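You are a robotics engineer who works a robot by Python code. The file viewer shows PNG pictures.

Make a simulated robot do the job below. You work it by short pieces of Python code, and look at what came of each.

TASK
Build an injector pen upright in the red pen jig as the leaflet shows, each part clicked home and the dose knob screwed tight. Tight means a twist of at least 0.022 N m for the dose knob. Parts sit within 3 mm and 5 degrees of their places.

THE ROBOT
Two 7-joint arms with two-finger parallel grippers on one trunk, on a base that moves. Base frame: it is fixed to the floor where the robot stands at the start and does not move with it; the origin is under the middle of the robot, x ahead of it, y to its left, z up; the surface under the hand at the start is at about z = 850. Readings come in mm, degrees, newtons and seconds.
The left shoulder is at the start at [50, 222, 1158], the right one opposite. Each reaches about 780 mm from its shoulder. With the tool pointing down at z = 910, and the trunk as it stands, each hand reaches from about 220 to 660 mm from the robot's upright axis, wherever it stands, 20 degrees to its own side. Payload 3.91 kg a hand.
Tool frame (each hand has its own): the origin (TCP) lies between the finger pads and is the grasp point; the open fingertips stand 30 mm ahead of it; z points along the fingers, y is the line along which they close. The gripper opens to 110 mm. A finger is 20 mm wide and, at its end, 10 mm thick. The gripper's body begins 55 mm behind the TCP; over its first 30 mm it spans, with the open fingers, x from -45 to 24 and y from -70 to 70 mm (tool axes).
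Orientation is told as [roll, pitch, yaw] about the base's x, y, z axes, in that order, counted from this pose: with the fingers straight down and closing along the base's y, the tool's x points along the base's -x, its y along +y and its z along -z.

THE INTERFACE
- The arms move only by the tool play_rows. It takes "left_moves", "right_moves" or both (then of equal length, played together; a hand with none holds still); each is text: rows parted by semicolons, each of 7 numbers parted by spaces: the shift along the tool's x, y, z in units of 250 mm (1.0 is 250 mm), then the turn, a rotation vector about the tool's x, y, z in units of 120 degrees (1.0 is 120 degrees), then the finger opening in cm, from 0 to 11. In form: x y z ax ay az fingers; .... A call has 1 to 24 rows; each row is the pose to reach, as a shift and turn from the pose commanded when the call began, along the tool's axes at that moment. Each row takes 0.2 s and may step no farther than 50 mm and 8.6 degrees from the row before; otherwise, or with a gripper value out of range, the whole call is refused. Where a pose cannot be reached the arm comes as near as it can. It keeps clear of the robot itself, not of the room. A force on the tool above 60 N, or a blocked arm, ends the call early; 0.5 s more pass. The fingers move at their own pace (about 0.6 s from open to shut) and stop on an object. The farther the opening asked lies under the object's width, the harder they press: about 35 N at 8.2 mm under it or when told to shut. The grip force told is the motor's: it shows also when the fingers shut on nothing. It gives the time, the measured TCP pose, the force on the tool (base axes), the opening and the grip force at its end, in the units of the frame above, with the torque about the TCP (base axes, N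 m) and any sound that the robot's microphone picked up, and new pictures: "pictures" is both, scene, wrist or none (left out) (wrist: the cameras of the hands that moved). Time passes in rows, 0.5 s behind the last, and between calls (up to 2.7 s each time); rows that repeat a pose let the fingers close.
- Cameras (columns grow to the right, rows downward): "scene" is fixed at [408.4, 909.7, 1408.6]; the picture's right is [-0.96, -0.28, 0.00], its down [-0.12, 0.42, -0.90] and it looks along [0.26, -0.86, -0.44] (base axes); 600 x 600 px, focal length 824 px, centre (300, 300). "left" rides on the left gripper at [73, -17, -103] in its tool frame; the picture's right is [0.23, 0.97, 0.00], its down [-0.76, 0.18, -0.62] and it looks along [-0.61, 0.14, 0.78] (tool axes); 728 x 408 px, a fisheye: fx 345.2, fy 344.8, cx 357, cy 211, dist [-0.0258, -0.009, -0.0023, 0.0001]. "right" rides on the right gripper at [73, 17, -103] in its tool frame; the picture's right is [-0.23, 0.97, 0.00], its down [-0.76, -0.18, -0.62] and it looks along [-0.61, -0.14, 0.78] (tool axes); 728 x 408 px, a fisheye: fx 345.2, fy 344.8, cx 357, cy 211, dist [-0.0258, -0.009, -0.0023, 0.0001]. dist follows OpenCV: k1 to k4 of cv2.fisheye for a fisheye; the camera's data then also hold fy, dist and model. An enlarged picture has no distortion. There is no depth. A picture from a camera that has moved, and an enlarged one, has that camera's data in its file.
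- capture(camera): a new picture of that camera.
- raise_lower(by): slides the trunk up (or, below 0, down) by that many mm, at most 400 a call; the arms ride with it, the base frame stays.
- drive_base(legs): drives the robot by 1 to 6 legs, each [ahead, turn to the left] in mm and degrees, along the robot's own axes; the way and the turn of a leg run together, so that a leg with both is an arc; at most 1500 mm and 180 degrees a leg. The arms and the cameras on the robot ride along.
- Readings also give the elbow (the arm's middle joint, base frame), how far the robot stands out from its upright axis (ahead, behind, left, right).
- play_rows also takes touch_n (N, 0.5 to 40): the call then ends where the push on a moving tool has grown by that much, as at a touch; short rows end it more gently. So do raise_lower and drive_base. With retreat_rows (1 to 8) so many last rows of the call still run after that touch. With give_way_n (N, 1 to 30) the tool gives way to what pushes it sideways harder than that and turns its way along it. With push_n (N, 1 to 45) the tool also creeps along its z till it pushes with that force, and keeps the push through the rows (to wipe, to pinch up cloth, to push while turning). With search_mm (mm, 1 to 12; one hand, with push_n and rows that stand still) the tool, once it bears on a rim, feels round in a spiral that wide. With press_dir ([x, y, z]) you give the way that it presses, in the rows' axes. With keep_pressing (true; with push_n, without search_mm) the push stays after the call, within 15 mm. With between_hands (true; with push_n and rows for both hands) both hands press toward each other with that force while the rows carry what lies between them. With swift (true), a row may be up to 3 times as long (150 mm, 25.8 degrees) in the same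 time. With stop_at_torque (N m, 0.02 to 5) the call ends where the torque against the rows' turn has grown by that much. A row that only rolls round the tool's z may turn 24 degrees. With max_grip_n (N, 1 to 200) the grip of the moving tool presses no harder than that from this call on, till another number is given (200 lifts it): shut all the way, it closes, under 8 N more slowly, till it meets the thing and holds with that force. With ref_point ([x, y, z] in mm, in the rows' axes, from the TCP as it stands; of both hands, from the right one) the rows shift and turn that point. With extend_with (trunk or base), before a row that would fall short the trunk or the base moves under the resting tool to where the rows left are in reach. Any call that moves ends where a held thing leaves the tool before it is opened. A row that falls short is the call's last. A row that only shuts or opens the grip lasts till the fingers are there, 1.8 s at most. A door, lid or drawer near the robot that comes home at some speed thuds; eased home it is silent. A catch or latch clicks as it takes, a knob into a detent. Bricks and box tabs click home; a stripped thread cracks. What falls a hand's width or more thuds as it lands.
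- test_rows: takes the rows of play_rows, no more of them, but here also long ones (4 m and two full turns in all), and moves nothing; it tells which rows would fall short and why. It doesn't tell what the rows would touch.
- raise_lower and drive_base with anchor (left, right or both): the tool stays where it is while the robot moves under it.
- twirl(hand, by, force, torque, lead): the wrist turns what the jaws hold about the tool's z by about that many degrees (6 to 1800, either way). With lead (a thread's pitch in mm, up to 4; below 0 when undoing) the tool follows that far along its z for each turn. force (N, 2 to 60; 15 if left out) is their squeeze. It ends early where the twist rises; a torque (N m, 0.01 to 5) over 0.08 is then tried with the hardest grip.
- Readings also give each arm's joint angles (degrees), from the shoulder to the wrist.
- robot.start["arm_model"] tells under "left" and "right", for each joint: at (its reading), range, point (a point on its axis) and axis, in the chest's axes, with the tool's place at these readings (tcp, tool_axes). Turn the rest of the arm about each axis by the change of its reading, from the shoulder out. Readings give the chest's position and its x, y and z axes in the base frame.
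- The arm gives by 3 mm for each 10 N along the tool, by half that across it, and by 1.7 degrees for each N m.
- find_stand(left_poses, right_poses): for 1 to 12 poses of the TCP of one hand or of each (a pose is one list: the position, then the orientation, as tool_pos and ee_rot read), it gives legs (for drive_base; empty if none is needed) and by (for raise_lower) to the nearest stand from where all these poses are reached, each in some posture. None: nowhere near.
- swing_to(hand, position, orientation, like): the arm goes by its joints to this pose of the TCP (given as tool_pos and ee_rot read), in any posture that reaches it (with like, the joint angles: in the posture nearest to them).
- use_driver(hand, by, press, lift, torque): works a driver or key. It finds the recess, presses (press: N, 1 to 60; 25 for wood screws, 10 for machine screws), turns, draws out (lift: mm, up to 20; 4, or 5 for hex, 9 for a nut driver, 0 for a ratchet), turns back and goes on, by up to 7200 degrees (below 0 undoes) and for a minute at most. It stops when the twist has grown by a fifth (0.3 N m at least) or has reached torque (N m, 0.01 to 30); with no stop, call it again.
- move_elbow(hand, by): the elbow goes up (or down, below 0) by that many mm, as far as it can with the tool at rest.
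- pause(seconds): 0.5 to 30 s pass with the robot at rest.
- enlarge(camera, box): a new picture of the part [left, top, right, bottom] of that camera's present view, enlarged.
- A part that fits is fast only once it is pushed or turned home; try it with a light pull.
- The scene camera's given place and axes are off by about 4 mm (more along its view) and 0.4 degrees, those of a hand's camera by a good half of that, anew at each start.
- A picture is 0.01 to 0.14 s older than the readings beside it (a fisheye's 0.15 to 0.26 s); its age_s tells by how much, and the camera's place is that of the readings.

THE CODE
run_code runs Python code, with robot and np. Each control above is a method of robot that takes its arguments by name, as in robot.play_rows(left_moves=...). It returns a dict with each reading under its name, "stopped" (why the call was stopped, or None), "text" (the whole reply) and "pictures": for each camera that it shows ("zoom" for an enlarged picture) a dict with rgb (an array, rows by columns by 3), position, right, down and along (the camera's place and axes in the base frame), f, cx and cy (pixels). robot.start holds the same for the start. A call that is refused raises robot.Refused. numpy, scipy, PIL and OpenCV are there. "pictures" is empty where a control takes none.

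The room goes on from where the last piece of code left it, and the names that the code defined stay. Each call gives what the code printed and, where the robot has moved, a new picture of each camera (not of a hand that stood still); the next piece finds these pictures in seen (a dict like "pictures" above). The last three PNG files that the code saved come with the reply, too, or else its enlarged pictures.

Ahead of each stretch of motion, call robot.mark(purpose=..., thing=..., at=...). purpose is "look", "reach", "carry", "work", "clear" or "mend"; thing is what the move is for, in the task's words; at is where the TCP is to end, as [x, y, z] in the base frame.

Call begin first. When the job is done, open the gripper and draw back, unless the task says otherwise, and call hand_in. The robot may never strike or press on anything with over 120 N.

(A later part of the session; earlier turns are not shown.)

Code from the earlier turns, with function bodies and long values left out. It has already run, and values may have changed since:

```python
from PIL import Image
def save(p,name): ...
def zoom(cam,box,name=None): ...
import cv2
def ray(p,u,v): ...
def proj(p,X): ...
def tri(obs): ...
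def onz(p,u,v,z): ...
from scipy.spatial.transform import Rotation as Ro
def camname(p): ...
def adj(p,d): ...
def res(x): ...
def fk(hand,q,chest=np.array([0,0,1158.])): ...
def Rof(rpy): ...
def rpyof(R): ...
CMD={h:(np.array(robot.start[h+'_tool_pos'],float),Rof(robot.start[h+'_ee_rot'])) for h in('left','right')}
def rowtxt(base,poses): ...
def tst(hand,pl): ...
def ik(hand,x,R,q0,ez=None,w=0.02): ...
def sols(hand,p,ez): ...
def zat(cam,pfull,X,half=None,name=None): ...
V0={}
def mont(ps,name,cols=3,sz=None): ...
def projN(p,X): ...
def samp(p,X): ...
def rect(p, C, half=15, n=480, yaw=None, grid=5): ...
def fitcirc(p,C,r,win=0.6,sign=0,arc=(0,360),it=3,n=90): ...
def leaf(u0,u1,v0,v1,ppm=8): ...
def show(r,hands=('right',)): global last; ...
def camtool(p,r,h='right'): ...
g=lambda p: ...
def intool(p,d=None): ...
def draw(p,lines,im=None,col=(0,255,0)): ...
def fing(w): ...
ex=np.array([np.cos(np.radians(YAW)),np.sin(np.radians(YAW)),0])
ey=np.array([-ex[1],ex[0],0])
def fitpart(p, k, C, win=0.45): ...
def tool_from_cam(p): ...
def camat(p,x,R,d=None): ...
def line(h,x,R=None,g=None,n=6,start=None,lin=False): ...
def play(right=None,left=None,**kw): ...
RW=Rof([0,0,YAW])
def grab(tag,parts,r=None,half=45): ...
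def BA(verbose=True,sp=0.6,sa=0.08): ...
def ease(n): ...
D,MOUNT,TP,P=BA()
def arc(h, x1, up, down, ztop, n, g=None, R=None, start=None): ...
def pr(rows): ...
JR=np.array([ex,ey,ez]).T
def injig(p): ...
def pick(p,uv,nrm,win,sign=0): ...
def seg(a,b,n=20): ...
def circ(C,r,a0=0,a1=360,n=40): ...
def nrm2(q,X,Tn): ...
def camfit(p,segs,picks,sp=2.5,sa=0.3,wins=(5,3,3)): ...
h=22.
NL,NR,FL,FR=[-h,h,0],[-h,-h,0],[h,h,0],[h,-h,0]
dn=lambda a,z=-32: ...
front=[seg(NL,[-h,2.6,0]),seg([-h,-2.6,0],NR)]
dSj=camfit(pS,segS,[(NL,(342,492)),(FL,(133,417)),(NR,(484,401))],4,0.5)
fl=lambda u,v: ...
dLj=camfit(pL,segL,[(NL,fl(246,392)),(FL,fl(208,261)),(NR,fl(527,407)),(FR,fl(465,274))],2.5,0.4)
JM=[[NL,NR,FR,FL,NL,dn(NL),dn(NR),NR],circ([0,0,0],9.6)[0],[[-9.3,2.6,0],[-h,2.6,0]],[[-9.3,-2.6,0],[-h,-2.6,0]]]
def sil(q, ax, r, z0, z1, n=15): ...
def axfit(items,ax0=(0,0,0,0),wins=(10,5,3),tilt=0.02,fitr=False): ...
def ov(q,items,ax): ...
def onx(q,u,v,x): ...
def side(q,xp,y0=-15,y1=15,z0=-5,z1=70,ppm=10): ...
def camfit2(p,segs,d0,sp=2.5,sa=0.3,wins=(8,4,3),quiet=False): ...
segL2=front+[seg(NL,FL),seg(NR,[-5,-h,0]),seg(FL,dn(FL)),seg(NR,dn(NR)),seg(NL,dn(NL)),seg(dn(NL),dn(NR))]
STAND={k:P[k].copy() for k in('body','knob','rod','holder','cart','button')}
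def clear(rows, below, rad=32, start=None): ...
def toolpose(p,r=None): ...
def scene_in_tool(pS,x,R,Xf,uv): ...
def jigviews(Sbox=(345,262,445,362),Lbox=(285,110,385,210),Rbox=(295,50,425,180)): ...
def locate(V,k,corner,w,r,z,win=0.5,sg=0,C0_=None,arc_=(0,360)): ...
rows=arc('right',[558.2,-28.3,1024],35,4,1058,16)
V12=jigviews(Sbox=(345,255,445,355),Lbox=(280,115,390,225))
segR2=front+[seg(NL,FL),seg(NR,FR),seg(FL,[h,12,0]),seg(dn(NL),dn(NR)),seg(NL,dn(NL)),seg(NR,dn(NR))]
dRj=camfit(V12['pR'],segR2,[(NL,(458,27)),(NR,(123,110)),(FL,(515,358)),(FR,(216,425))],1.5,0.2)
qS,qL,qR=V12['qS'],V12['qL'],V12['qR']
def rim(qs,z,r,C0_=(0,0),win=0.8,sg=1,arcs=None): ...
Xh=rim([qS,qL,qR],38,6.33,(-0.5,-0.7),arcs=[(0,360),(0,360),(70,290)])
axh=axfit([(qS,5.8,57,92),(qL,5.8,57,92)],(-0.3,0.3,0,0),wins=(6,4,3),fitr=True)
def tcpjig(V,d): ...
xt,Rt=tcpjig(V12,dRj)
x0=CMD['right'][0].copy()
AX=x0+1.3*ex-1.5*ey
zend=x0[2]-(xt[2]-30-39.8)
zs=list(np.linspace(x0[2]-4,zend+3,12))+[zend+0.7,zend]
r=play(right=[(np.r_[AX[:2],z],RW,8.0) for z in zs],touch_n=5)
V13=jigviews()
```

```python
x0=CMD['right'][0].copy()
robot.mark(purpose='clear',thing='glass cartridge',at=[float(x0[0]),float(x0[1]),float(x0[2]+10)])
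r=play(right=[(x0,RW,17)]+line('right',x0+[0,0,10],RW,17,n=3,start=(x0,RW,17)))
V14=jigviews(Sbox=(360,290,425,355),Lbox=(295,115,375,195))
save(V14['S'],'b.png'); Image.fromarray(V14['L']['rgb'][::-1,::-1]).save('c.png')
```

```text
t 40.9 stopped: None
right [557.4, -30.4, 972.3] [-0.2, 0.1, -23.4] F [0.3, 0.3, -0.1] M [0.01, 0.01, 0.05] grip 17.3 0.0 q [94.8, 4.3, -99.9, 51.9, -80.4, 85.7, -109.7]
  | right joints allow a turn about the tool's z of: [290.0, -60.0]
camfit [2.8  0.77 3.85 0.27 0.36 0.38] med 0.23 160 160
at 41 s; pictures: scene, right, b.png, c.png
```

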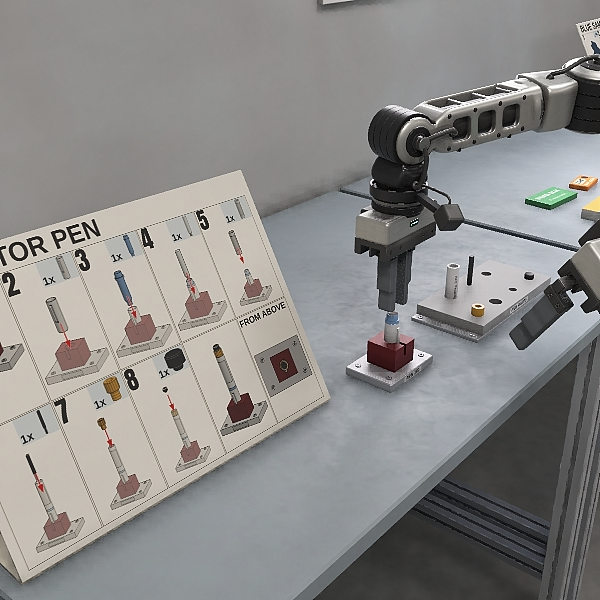

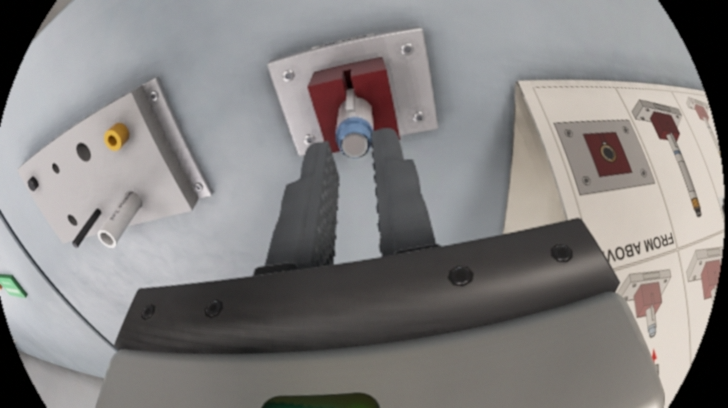

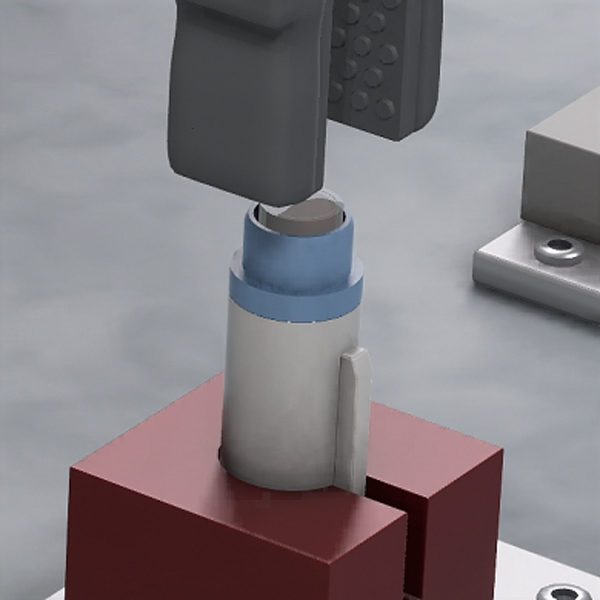

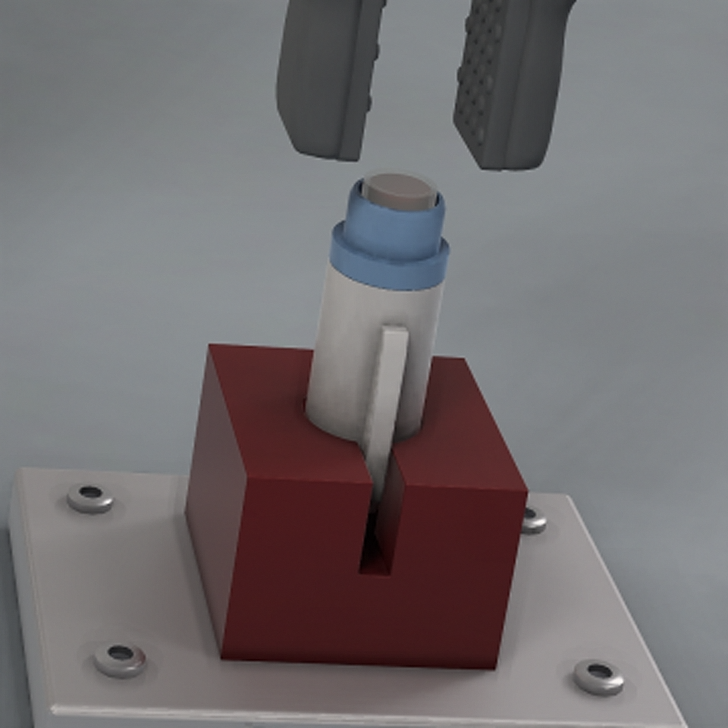

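```python
im=leaf(-58,-40,178,194,40)
qS=V14['qS']; qL=V14['qL']
def front_view(q,C,half=12,ppm=30):
    v=q['position']-np.array(C); v[2]=0; v/=np.linalg.norm(v); u=np.cross([0,0,1],v)
    t=np.arange(-half,half,1/ppm)
    return np.ascontiguousarray(samp(q,np.array(C)+t[None,:,None]*u-t[:,None,None]*np.array([0,0,1.])).clip(0,255).astype(np.uint8))
pL=zoom('left',[310,155,350,195]); pL=adj(injig(pL),camfit2(injig(V14['L']),segL2,dLj,2.5,.4))
Image.fromarray(im).save('a.png')
mont([front_view(qS,[0,0,35]),front_view(pL,[0,0,35])],'b.png',2)
pR=zoom('right',[325,110,385,170],'c.png')
```

```text
camfit [2.8  0.77 3.85 0.27 0.36 0.38] med 0.23 160 160
at 41 s; pictures: a.png, b.png, c.png
```

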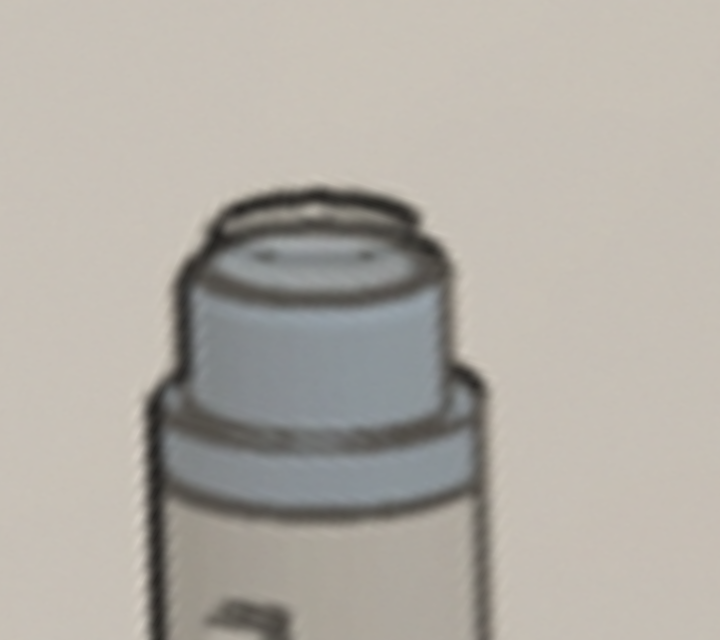

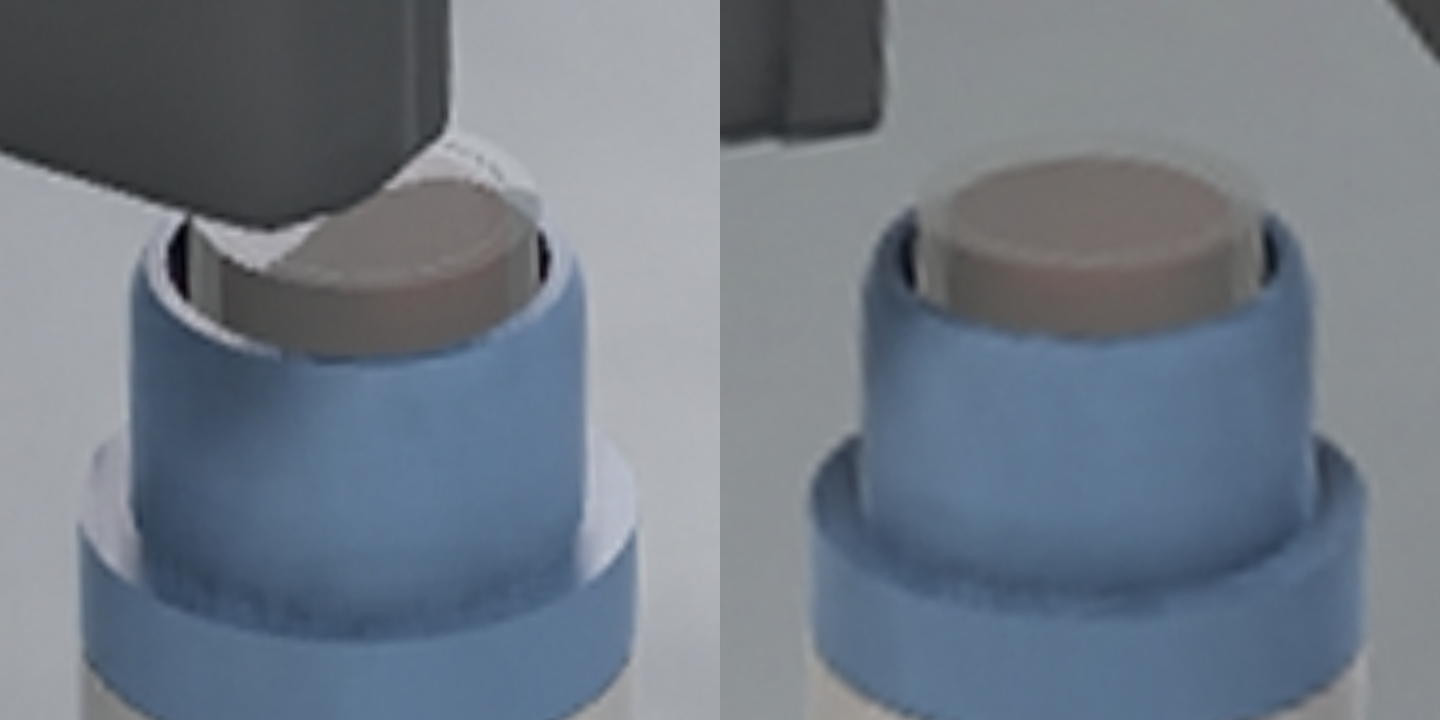

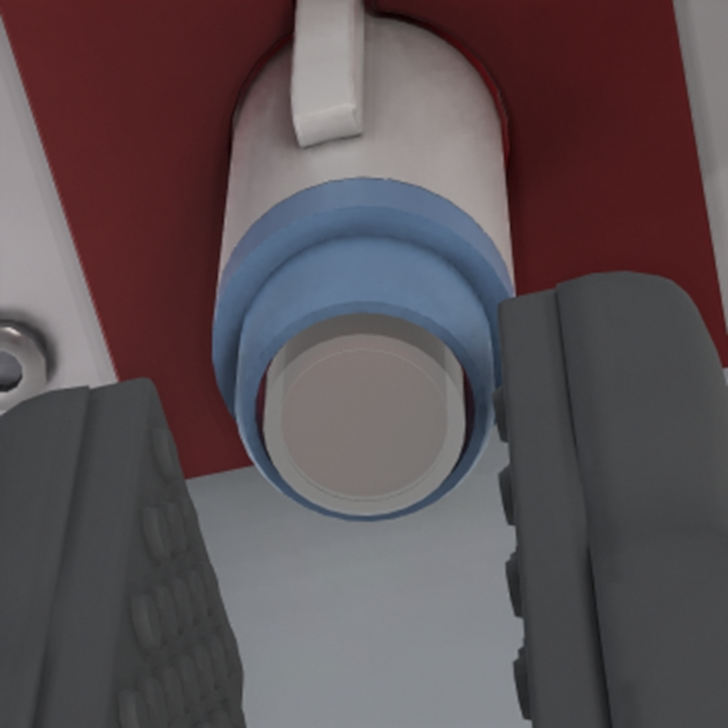

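```python
x0=CMD['right'][0].copy(); AXp=x0+0.6*ex+0.5*ey
rows=[(x0,RW,0.5)]+[(np.r_[AXp[:2],z],RW,0.5) for z in(967,963.5,961,959,957,955,953,951.5)]
robot.mark(purpose='work',thing='glass cartridge',at=[float(AXp[0]),float(AXp[1]),962])
r=play(right=rows,touch_n=14)
if r['stopped']: CMD['right']=(np.r_[AXp[:2],r['right_tool_pos'][2]],RW)
V15=jigviews(Sbox=(360,290,425,355),Lbox=(295,115,375,195))
save(V15['S'],'b.png'); Image.fromarray(V15['L']['rgb'][::-1,::-1]).save('c.png')
```

```text
t 43.4 stopped: stopped in row 9 (right hand): the force on the tool changed by as much as was asked; the commanded pose now lies on the row's line, as far along as the tool got
right [559.0, -29.1, 964.9] [-0.1, -0.2, -23.6] F [0.4, -0.9, 1.8] M [0.0, 0.0, 0.02] grip 0.1 24.7 q [93.9, 4.2, -100.1, 51.5, -81.0, 84.7, -109.9]
  | right joints allow a turn about the tool's z of: [280.0, -60.0]
  | stopped in row 9 (right hand): the force on the tool changed by as much as was asked; the commanded pose now lies on the row's line, as far along as the tool got
camfit [2.78 1.27 3.29 0.18 0.37 0.35] med 0.24 160 160
at 43 s; pictures: scene, right, b.png, c.png
```

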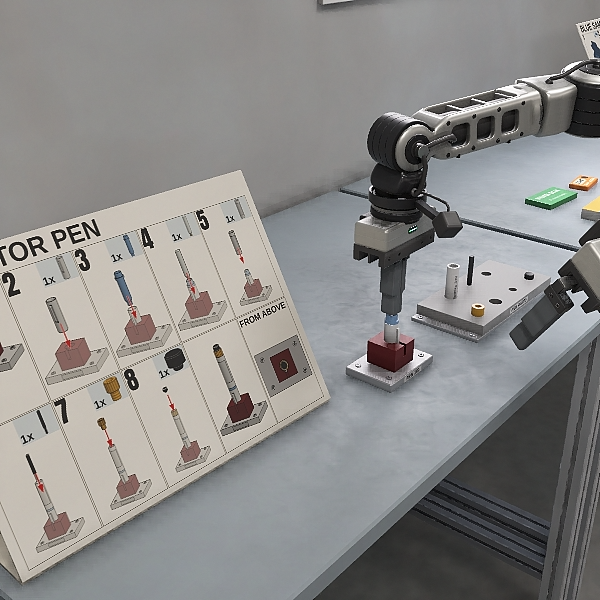

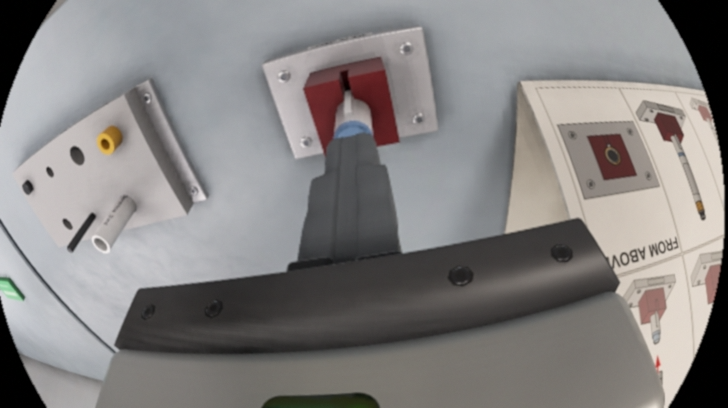

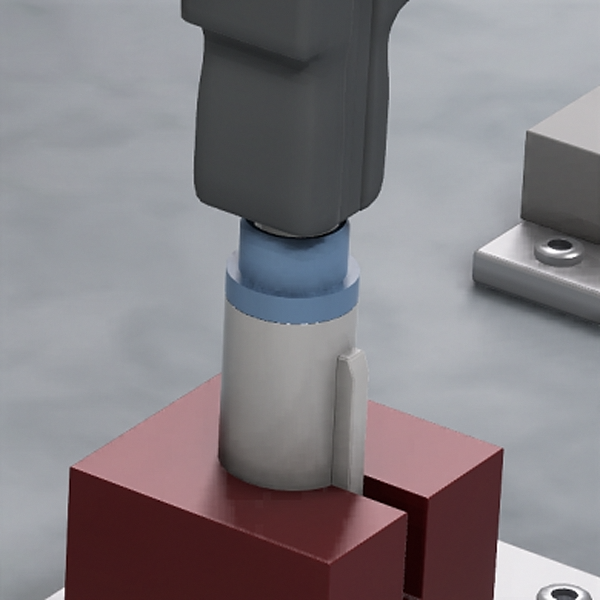

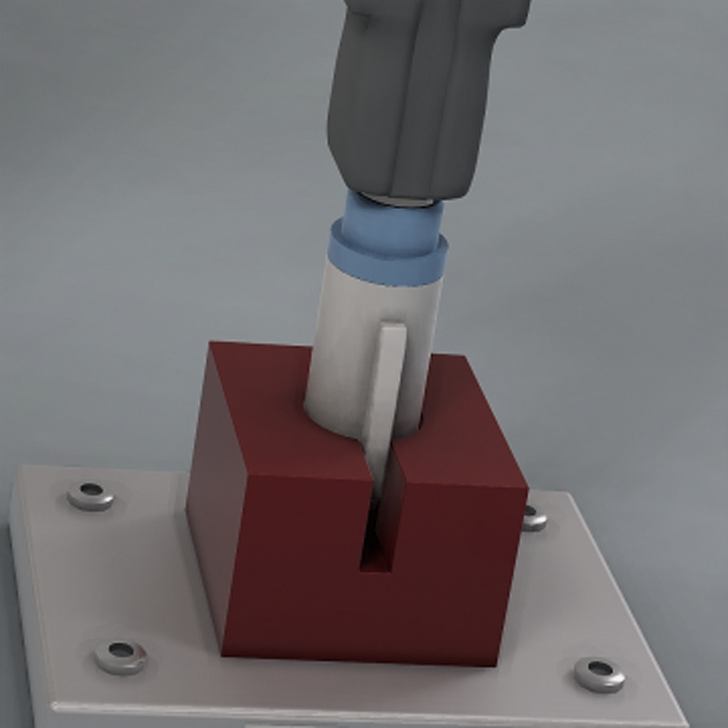

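```python
rows=arc('right',[P['body'][0]-1.0,P['body'][1]+0.5,958],8,6,988,12,g=30); clear(rows,30)
robot.mark(purpose='reach',thing='pen body',at=[504,-229.1,931])
r=play(right=rows)
V16={'S':zoom('scene',[418,228,488,298],'b.png'),'R':zoom('right',[300,80,420,200],'a.png')}
V16['J']=zoom('scene',[360,290,425,355],'c.png')
```

```text
clear {'body': 7.1} max step 35.7
t 46.0 stopped: None
right [503.5, -227.8, 955.0] [-0.2, -0.1, -23.5] F [-0.1, 0.1, -0.7] M [-0.02, 0.0, -0.02] grip 30.0 0.0 q [95.7, 42.6, -101.4, 86.5, -85.4, 82.8, -113.3]
  | right joints allow a turn about the tool's z of: [290.0, -50.0]
at 46 s; pictures: scene, right, b.png, a.png, c.png
```

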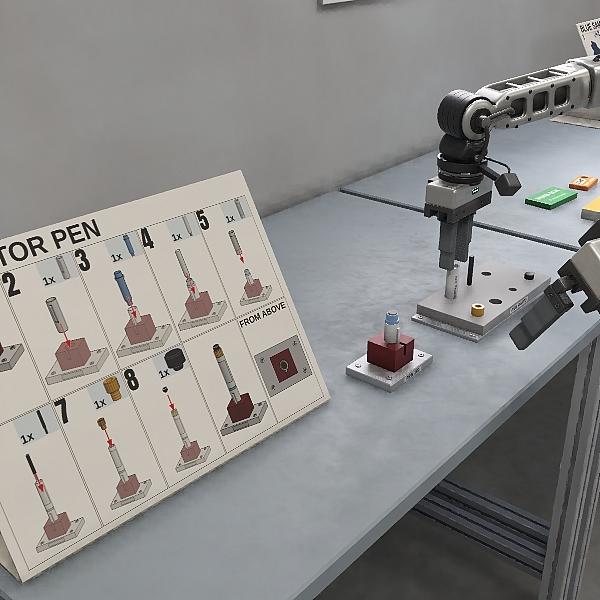

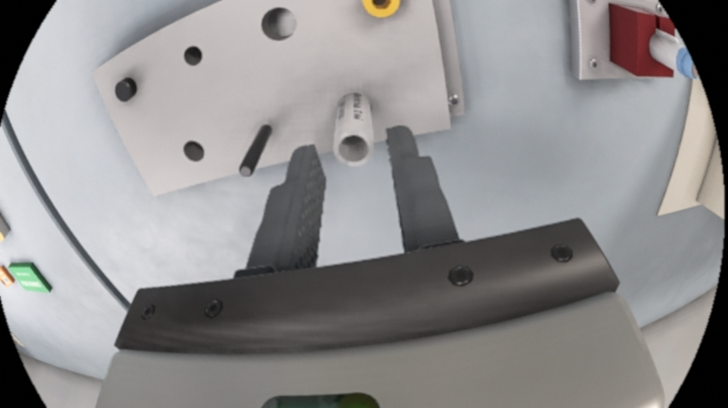

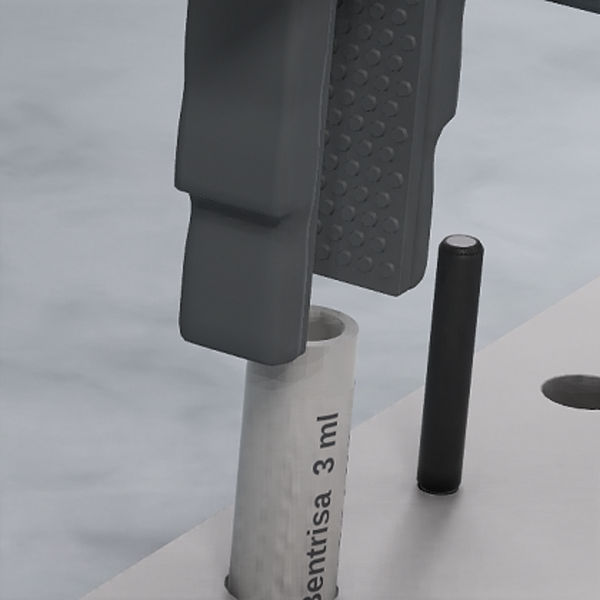

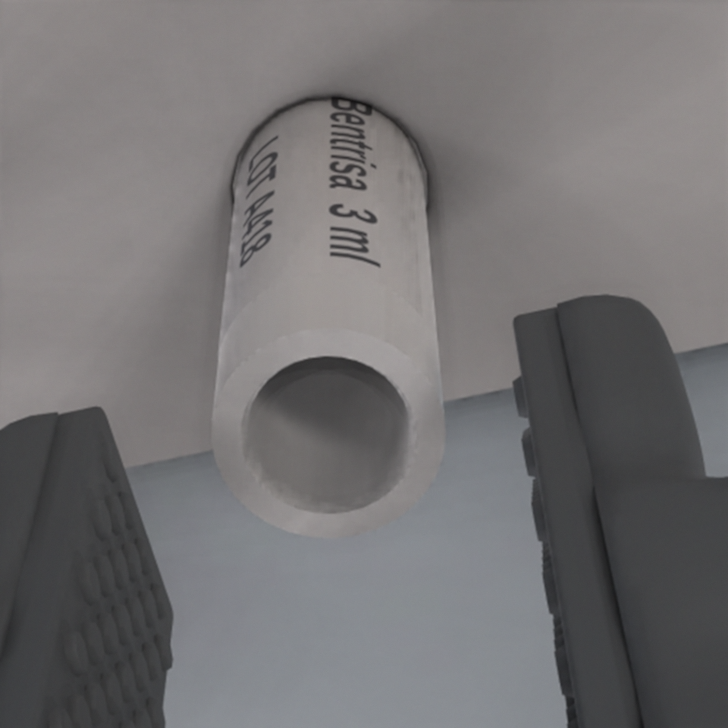

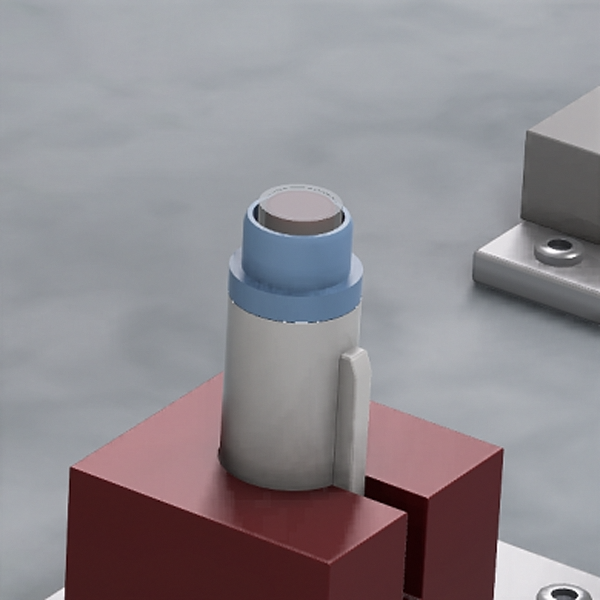

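```python
pt=intool(V16['R']); c=onz(pt,327,434,34); print(c)
X=locate(V16,'body',(399,297),30.0,6.94,34,0.5,1,c)
def unwrap(q,C,r,z0,z1,a0=-110,a1=110,ppm=12,front=0):
    a=np.radians(np.arange(a0,a1,np.degrees(1/ppm/r))+front); Z=np.linspace(z0,z1,int(abs(z1-z0)*ppm))
    im=samp(q,np.stack(np.broadcast_arrays(C[0]+r*np.cos(a)[None],C[1]+r*np.sin(a)[None],Z[:,None]),-1))
    lo,hi=np.percentile(im,[8,99]); im=np.ascontiguousarray(((im-lo)/(hi-lo)).clip(0,1)**2*255).astype(np.uint8)
    for d_ in range(-90,91,30):
        u=int((d_-a0)/(a1-a0)*im.shape[1]); cv2.line(im,(u,0),(u,25),(255,0,0) if d_==0 else (0,255,0),1)
    return im
x,R=toolpose(V16['R']); qs=scene_in_tool(V16['S'],x,R,[10,-15.6,29.8],(399,297))
qLb=adj(V0['L','body'],D['L']); qLb['position']=RW.T@(qLb['position']-P['body'])+X
for k in('right','down','along'): qLb[k]=RW.T@qLb[k]
qRb=camat(V0['R','body'],*TP['R0']); qRb['position']=RW.T@(qRb['position']-P['body'])+X
for k in('right','down','along'): qRb[k]=RW.T@qRb[k]
Image.fromarray(np.hstack([unwrap(q,X,9.3,X[2],X[2]+50) for q in(pt,qs,qLb,qRb)])).save('d.png')
```

```text
[ 1.52560878 -0.20569186 34.        ]
ray fit [ 1.19 -0.19 34.  ] 6.837 0.067 -> z by size 36.1
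shift [ 0.54 -0.59 -0.64]
tri [ 1.29  0.11 32.62] [0.58, 0.58]  by map [-0.88 -1.44 34.  ]
shift [ 0.54 -0.59 -0.64]
at 46 s; pictures: a.png, d.png
```

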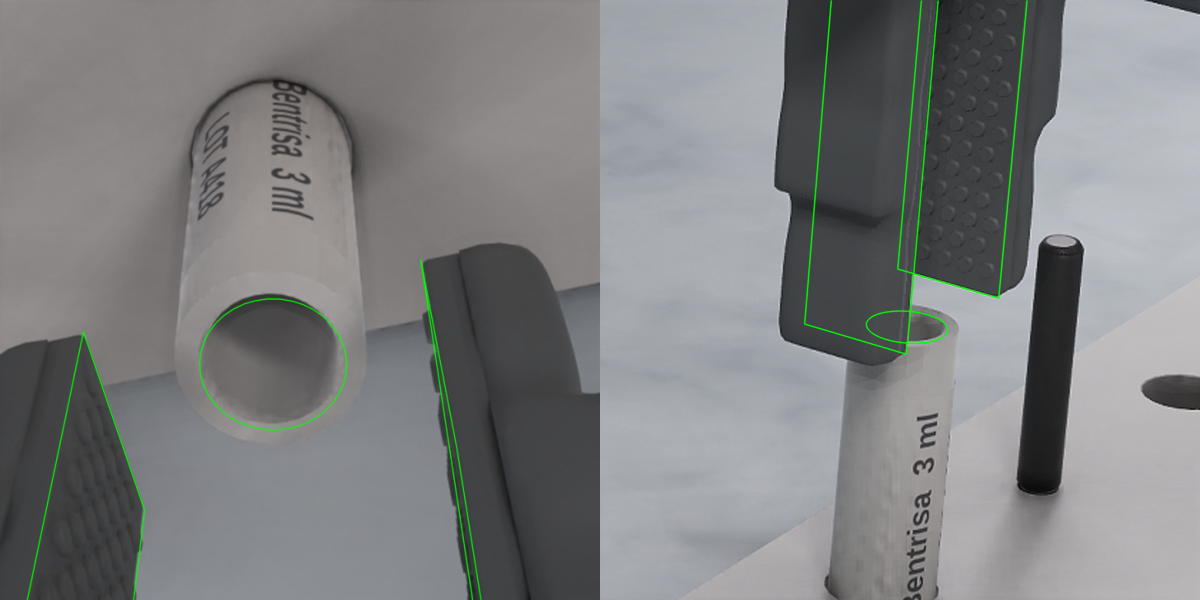

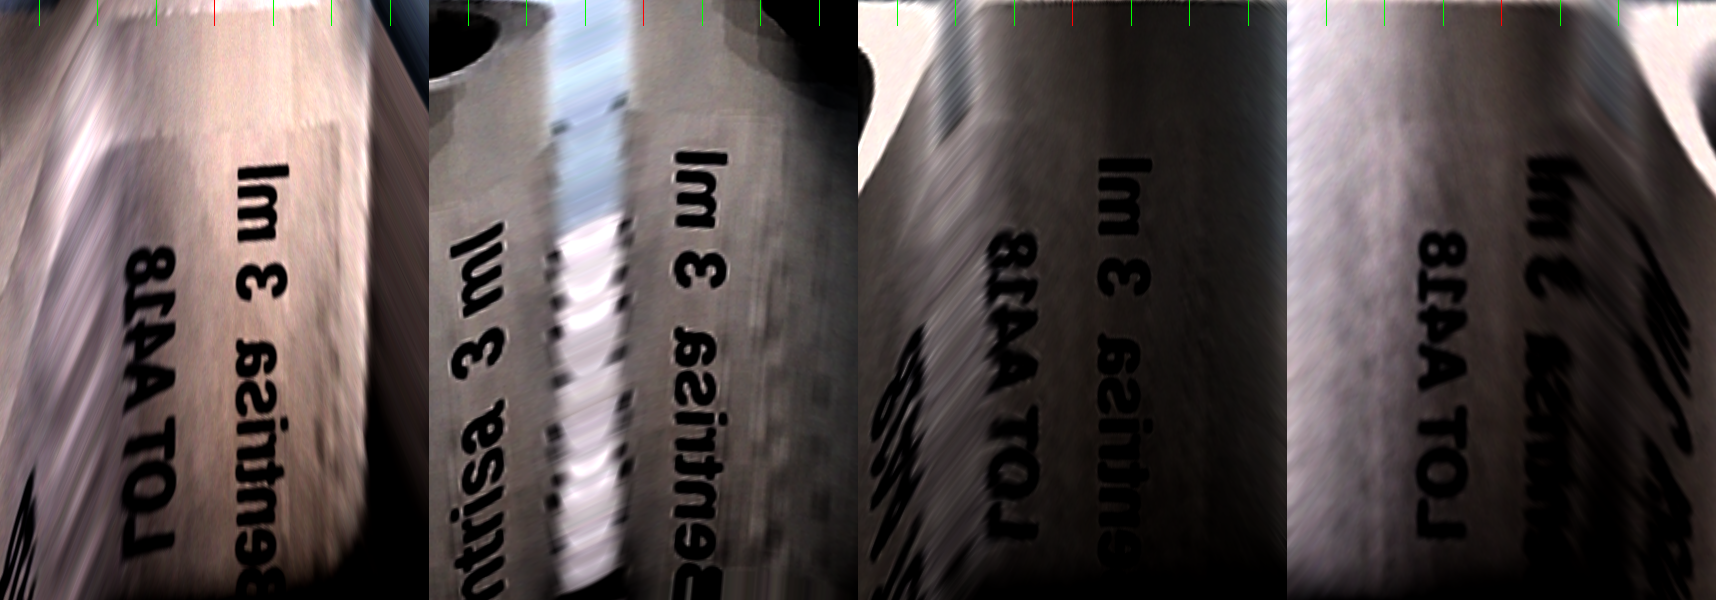

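```python
tg=CMD['right'][0]+RW@np.array([1.3,-0.1,25.3]); print(tg)
rows=line('right',tg,RW,27,n=5); rows.append((tg,RW,10.0))
robot.mark(purpose='reach',thing='pen body',at=[float(a) for a in tg])
r=play(right=rows)
V17={'S':zoom('scene',[418,228,488,298],'b.png'),'R':zoom('right',[300,90,430,220],'a.png')}
pt=intool(V17['R']); print(fitcirc(pt,[0,0,8],6.94,0.9,1))
```

```text
[ 502.77235765 -228.67201486  932.7       ]
t 47.6 stopped: None
right [501.6, -229.4, 930.2] [-0.3, 0.0, -23.5] F [0.5, 0.2, 0.4] M [0.03, 0.02, -0.01] grip 17.6 28.7 q [93.1, 42.2, -102.9, 86.3, -87.1, 79.6, -113.0]
  | right joints allow a turn about the tool's z of: [280.0, -50.0]
(array([-0.36810473,  0.36969662,  8.        ]), np.float64(6.826300357348833), np.float64(0.05065564783525689))
at 48 s; pictures: scene, right, b.png, a.png
```

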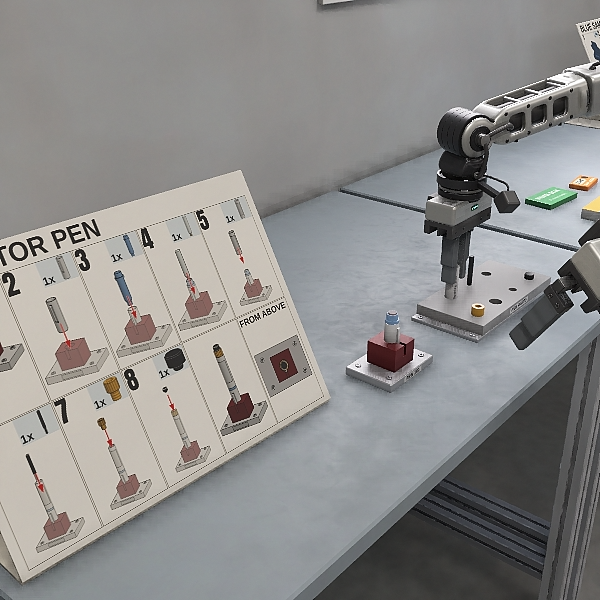

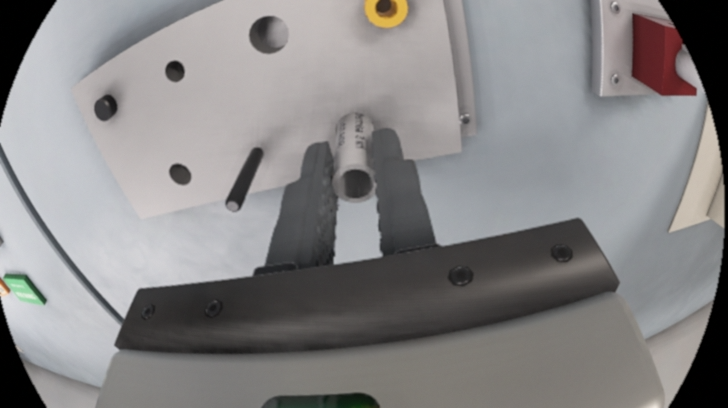

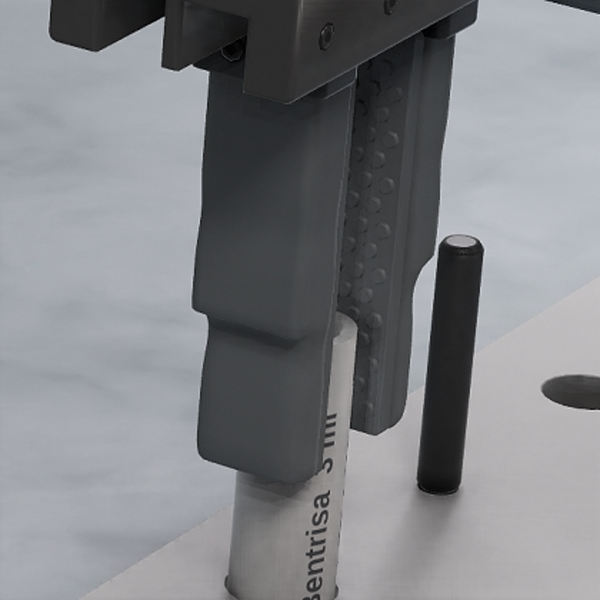

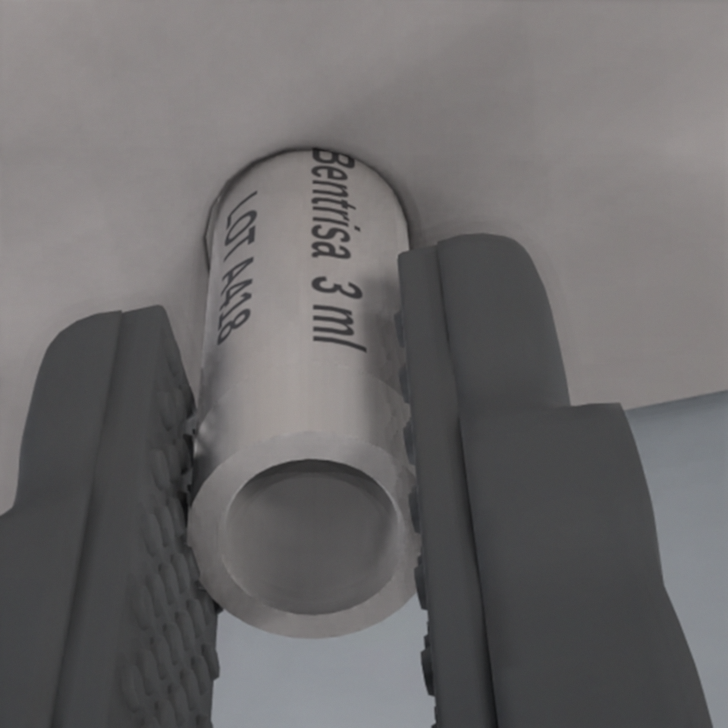

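```python
CMD['right']=(CMD['right'][0]+[-0.8,0,-2.5],RW)
STAND.pop('body'); STAND['pen']=np.array([559,-29,935.])
rows=arc('right',[558.6,-29.2,1013.5],30,4,1045,14); clear(rows,74,rad=12)
robot.mark(purpose='carry',thing='pen body',at=[558.6,-29.2,999])
r=play(right=rows)
V18=jigviews(Sbox=(345,255,445,355),Lbox=(280,115,390,225))
save(V18['R'],'a.png'); save(V18['S'],'b.png'); Image.fromarray(V18['L']['rgb'][::-1,::-1]).save('c.png')
```

```text
clear {'pen': 4.5} max step 40.2
t 50.6 stopped: None
right [559.0, -28.7, 1013.5] [-0.3, -0.1, -23.5] F [0.1, -0.3, 0.0] M [-0.06, 0.0, -0.02] grip 17.6 28.4 q [97.1, 4.0, -96.0, 50.7, -81.2, 90.4, -110.2]
  | right joints allow a turn about the tool's z of: [290.0, -60.0]
camfit [2.48 0.89 4.2  0.25 0.37 0.4 ] med 0.24 160 160
at 51 s; pictures: scene, right, a.png, b.png, c.png
```

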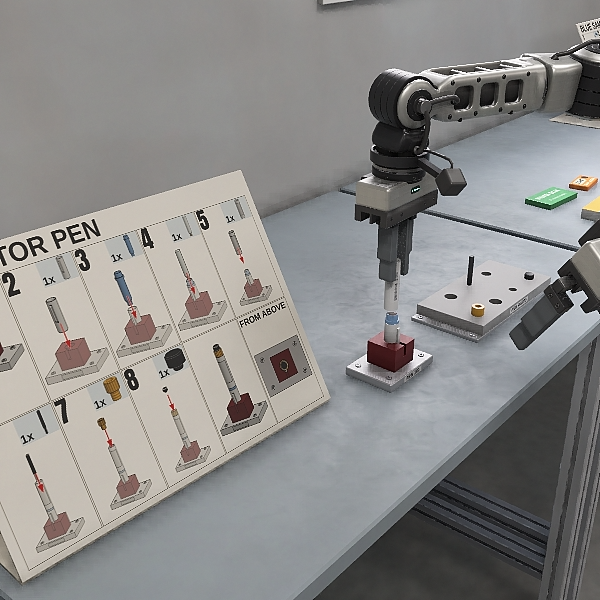

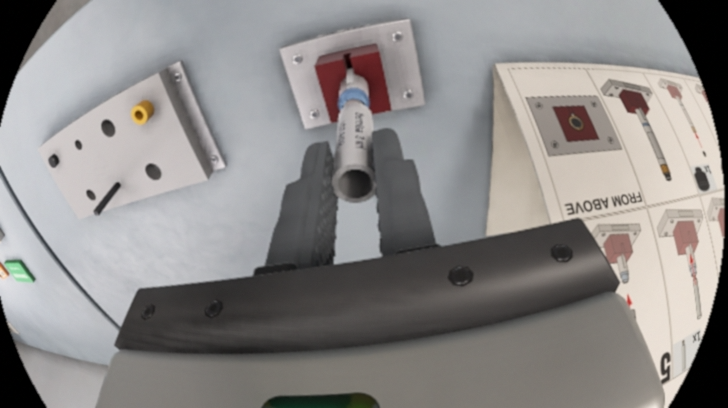

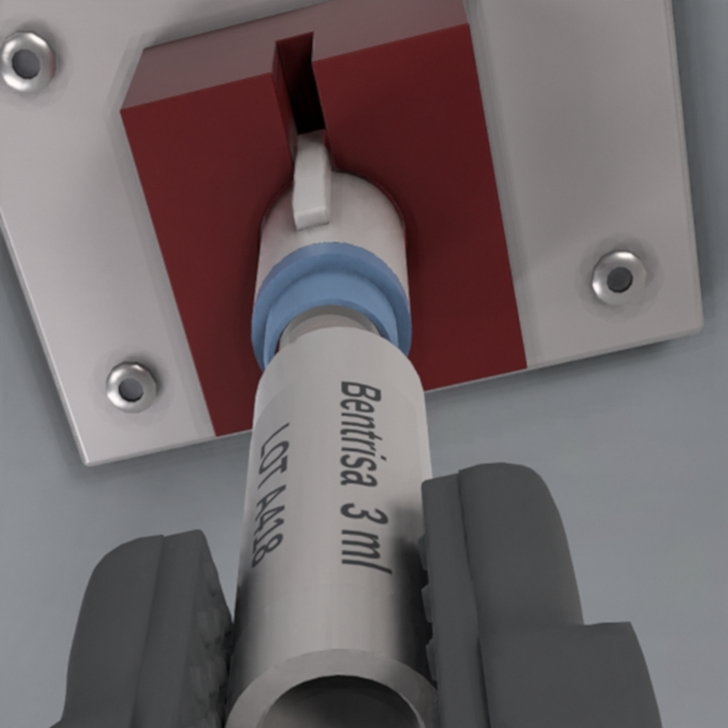

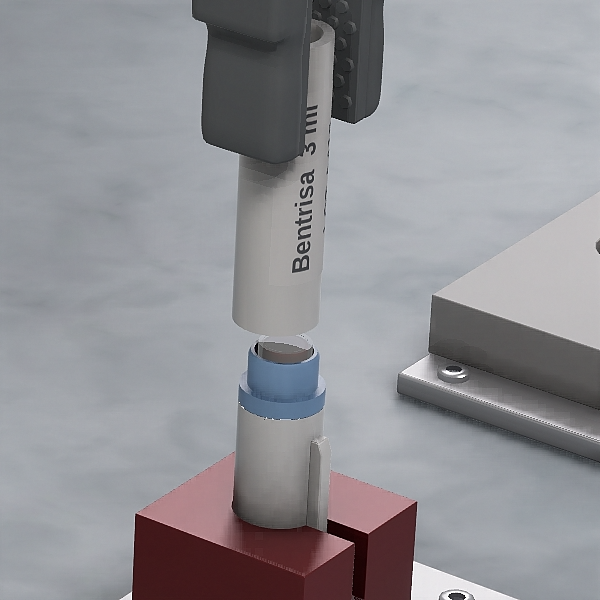

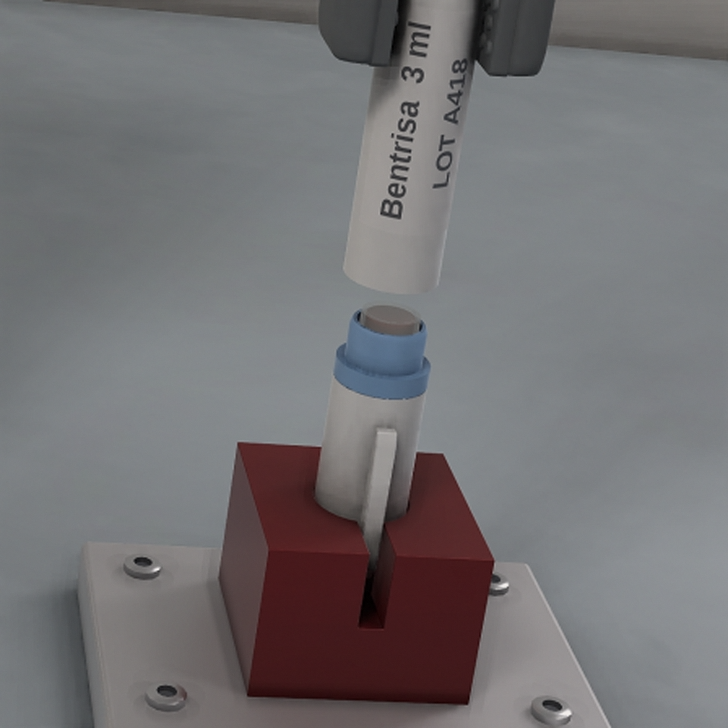

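```python
dRj=camfit(V18['pR'],segR2,[(NL,(469,24)),(NR,(120,110)),(FL,(527,368)),(FR,(216,436))],1.5,0.2); V18['qR']=adj(V18['pR'],dRj)
qS,qL,qR=V18['qS'],V18['qL'],V18['qR']
zS=adj(injig(zoom('scene',[368,280,418,330])),dSj)
dl=camfit2(injig(V18['L']),segL2,dLj,2.5,.4,quiet=True); zL=adj(injig(zoom('left',[300,150,360,210])),dl)
print('spigot'); a1=axfit([(zS,7.5,32,36.5),(zL,7.5,32,36.5),(qR,7.5,32,36.5)][:2],(0.3,0,0,0),wins=(10,6,4),tilt=0.003,fitr=True)
print('flange'); a1f=axfit([(zS,9.2,26.5,29.7),(zL,9.2,26.5,29.7),(qR,9.2,26.5,29.7)],(0.3,0,0,0),wins=(10,6,4),tilt=0.003,fitr=True)
print('body'); a2=axfit([(zS,9.2,47,72),(zL,9.2,47,72)],(1.5,1,0,0),wins=(14,6,4),fitr=True)
print('at 47',a2[:2]+47*a2[2:4],'at 100',a2[:2]+100*a2[2:4])
a3=axfit([(zS,9.2,47,72),(zL,9.2,47,72),(qR,9.2,48,72)],a2[:4],wins=(8,6,4),fitr=True)
print('at 47',a3[:2]+47*a3[2:4],'at 100',a3[:2]+100*a3[2:4]); print(tcpjig(V18,dRj)[0])
mont([draw(q,np.split(sil(q,a3,9.2+a3[4],46,80)[0],2)+np.split(sil(q,a1f,9.2+a1f[4],20,44)[0],2),None,(255,255,0)) for q in(qR,zS,zL)],'a.png',3,600)
```

```text
camfit [-0.9  -0.39  2.12  0.01  0.32 -0.07] med 0.02 138 160
spigot
axis xy [ 0.24 -0.06] tilt deg [0.02 0.01] dr 0.07 res [0.22, 0.51] [30, 30]
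flange
axis xy [0.18 0.05] tilt deg [-0.02 -0.02] dr 0.06 res [0.32, 0.81, 0.79] [30, 30, 30]
body
axis xy [2.9  0.31] tilt deg [-0.42  0.21] dr 0.12 res [0.51, 0.42] [30, 30]
at 47 [2.55496422 0.47364924] at 100 [2.16246185 0.66358809]
axis xy [2.94 0.35] tilt deg [-0.57  0.35] dr 0.09 res [0.5, 1.14, 0.42] [30, 30, 27]
at 47 [2.46867484 0.64435435] at 100 [1.93885658 0.97148589]
[  1.06214399   1.12684822 123.152717  ]
at 51 s; pictures: a.png
```

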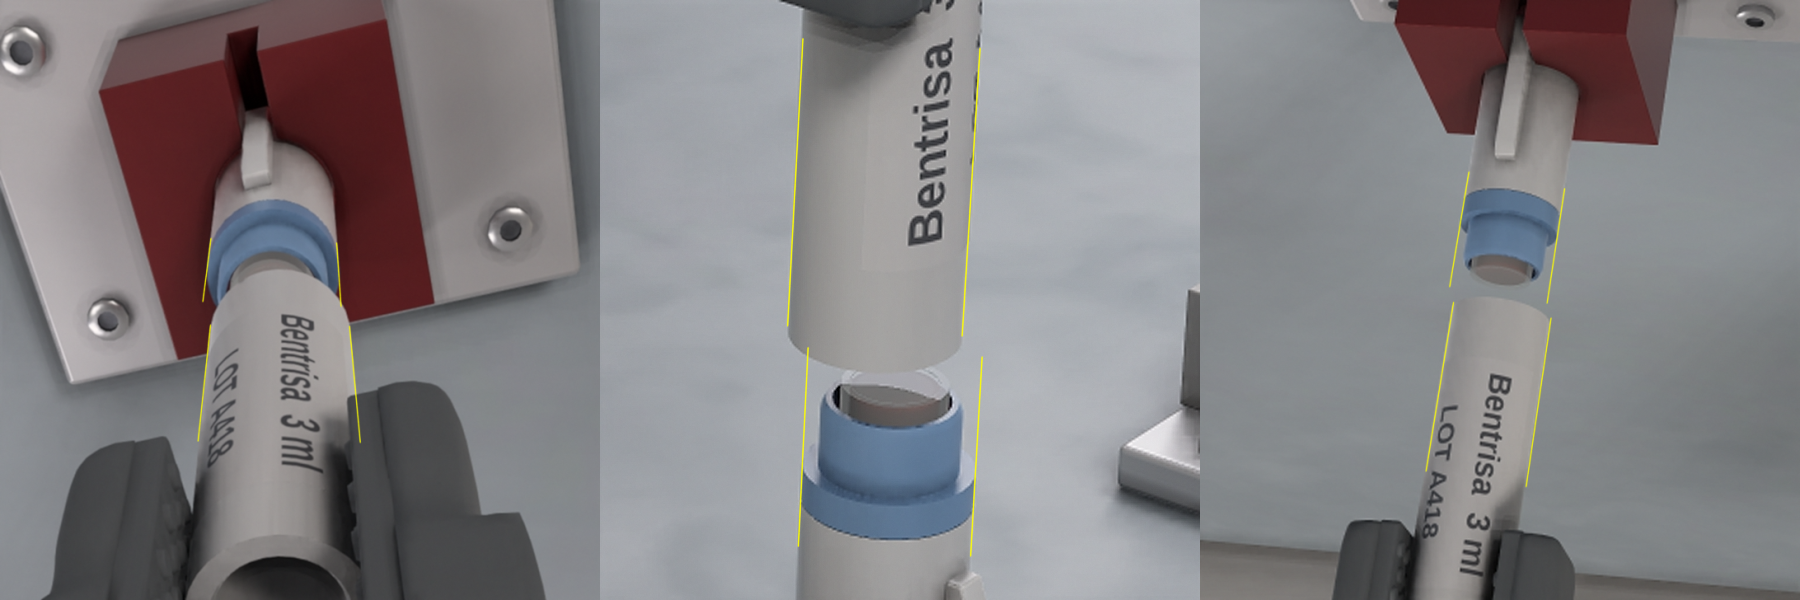

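```python
x0=CMD['right'][0].copy(); AX=x0-2.3*ex-0.55*ey
robot.mark(purpose='carry',thing='pen body',at=[float(AX[0]),float(AX[1]),997])
r=play(right=[(np.r_[AX[:2],x0[2]-3],RW,10.),(np.r_[AX[:2],x0[2]-5.5],RW,10.),(np.r_[AX[:2],x0[2]-6],RW,10.)])
V19=jigviews(Sbox=(345,255,445,355),Lbox=(280,115,390,225))
zS=adj(injig(zoom('scene',[368,280,418,330])),dSj)
dl=camfit2(injig(V19['L']),segL2,dLj,2.5,.4,quiet=True); zL=adj(injig(zoom('left',[300,150,360,210])),dl)
print('spigot'); a1=axfit([(zS,7.5,31.5,35),(zL,7.5,31.5,35)],(0.3,0,0,0),wins=(10,6,4),tilt=0.003,fitr=True)
print('body'); a2=axfit([(zS,9.2,42,68),(zL,9.2,42,68)],(0.5,0,0,0),wins=(14,6,4),fitr=True)
print('at 40',a2[:2]+40*a2[2:4],'at 100',a2[:2]+100*a2[2:4])
mont([draw(q,np.split(sil(q,a2,9.2+a2[4],40,80)[0],2)+np.split(sil(q,a1,9.25,20,38)[0],2),None,(255,255,0)) for q in(zS,zL)],'a.png',2,600)
```

```text
t 51.4 stopped: None
right [557.0, -28.7, 1008.4] [-0.3, 0.0, -23.5] F [-0.2, -0.3, -0.8] M [-0.01, 0.0, 0.0] grip 17.6 28.5 q [96.6, 4.6, -96.2, 52.2, -81.4, 89.8, -109.3]
  | right joints allow a turn about the tool's z of: [280.0, -60.0]
camfit [2.41 1.12 4.1  0.22 0.37 0.39] med 0.23 160 160
spigot
axis xy [ 0.25 -0.02] tilt deg [-0.03 -0.03] dr 0.08 res [0.22, 0.54] [30, 30]
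body
axis xy [-0.31  0.11] tilt deg [-0.06 -0.13] dr 0.14 res [0.28, 0.31] [30, 30]
at 40 [-0.35556333  0.0263992 ] at 100 [-0.41789475 -0.104937  ]
at 51 s; pictures: scene, right, a.png
```

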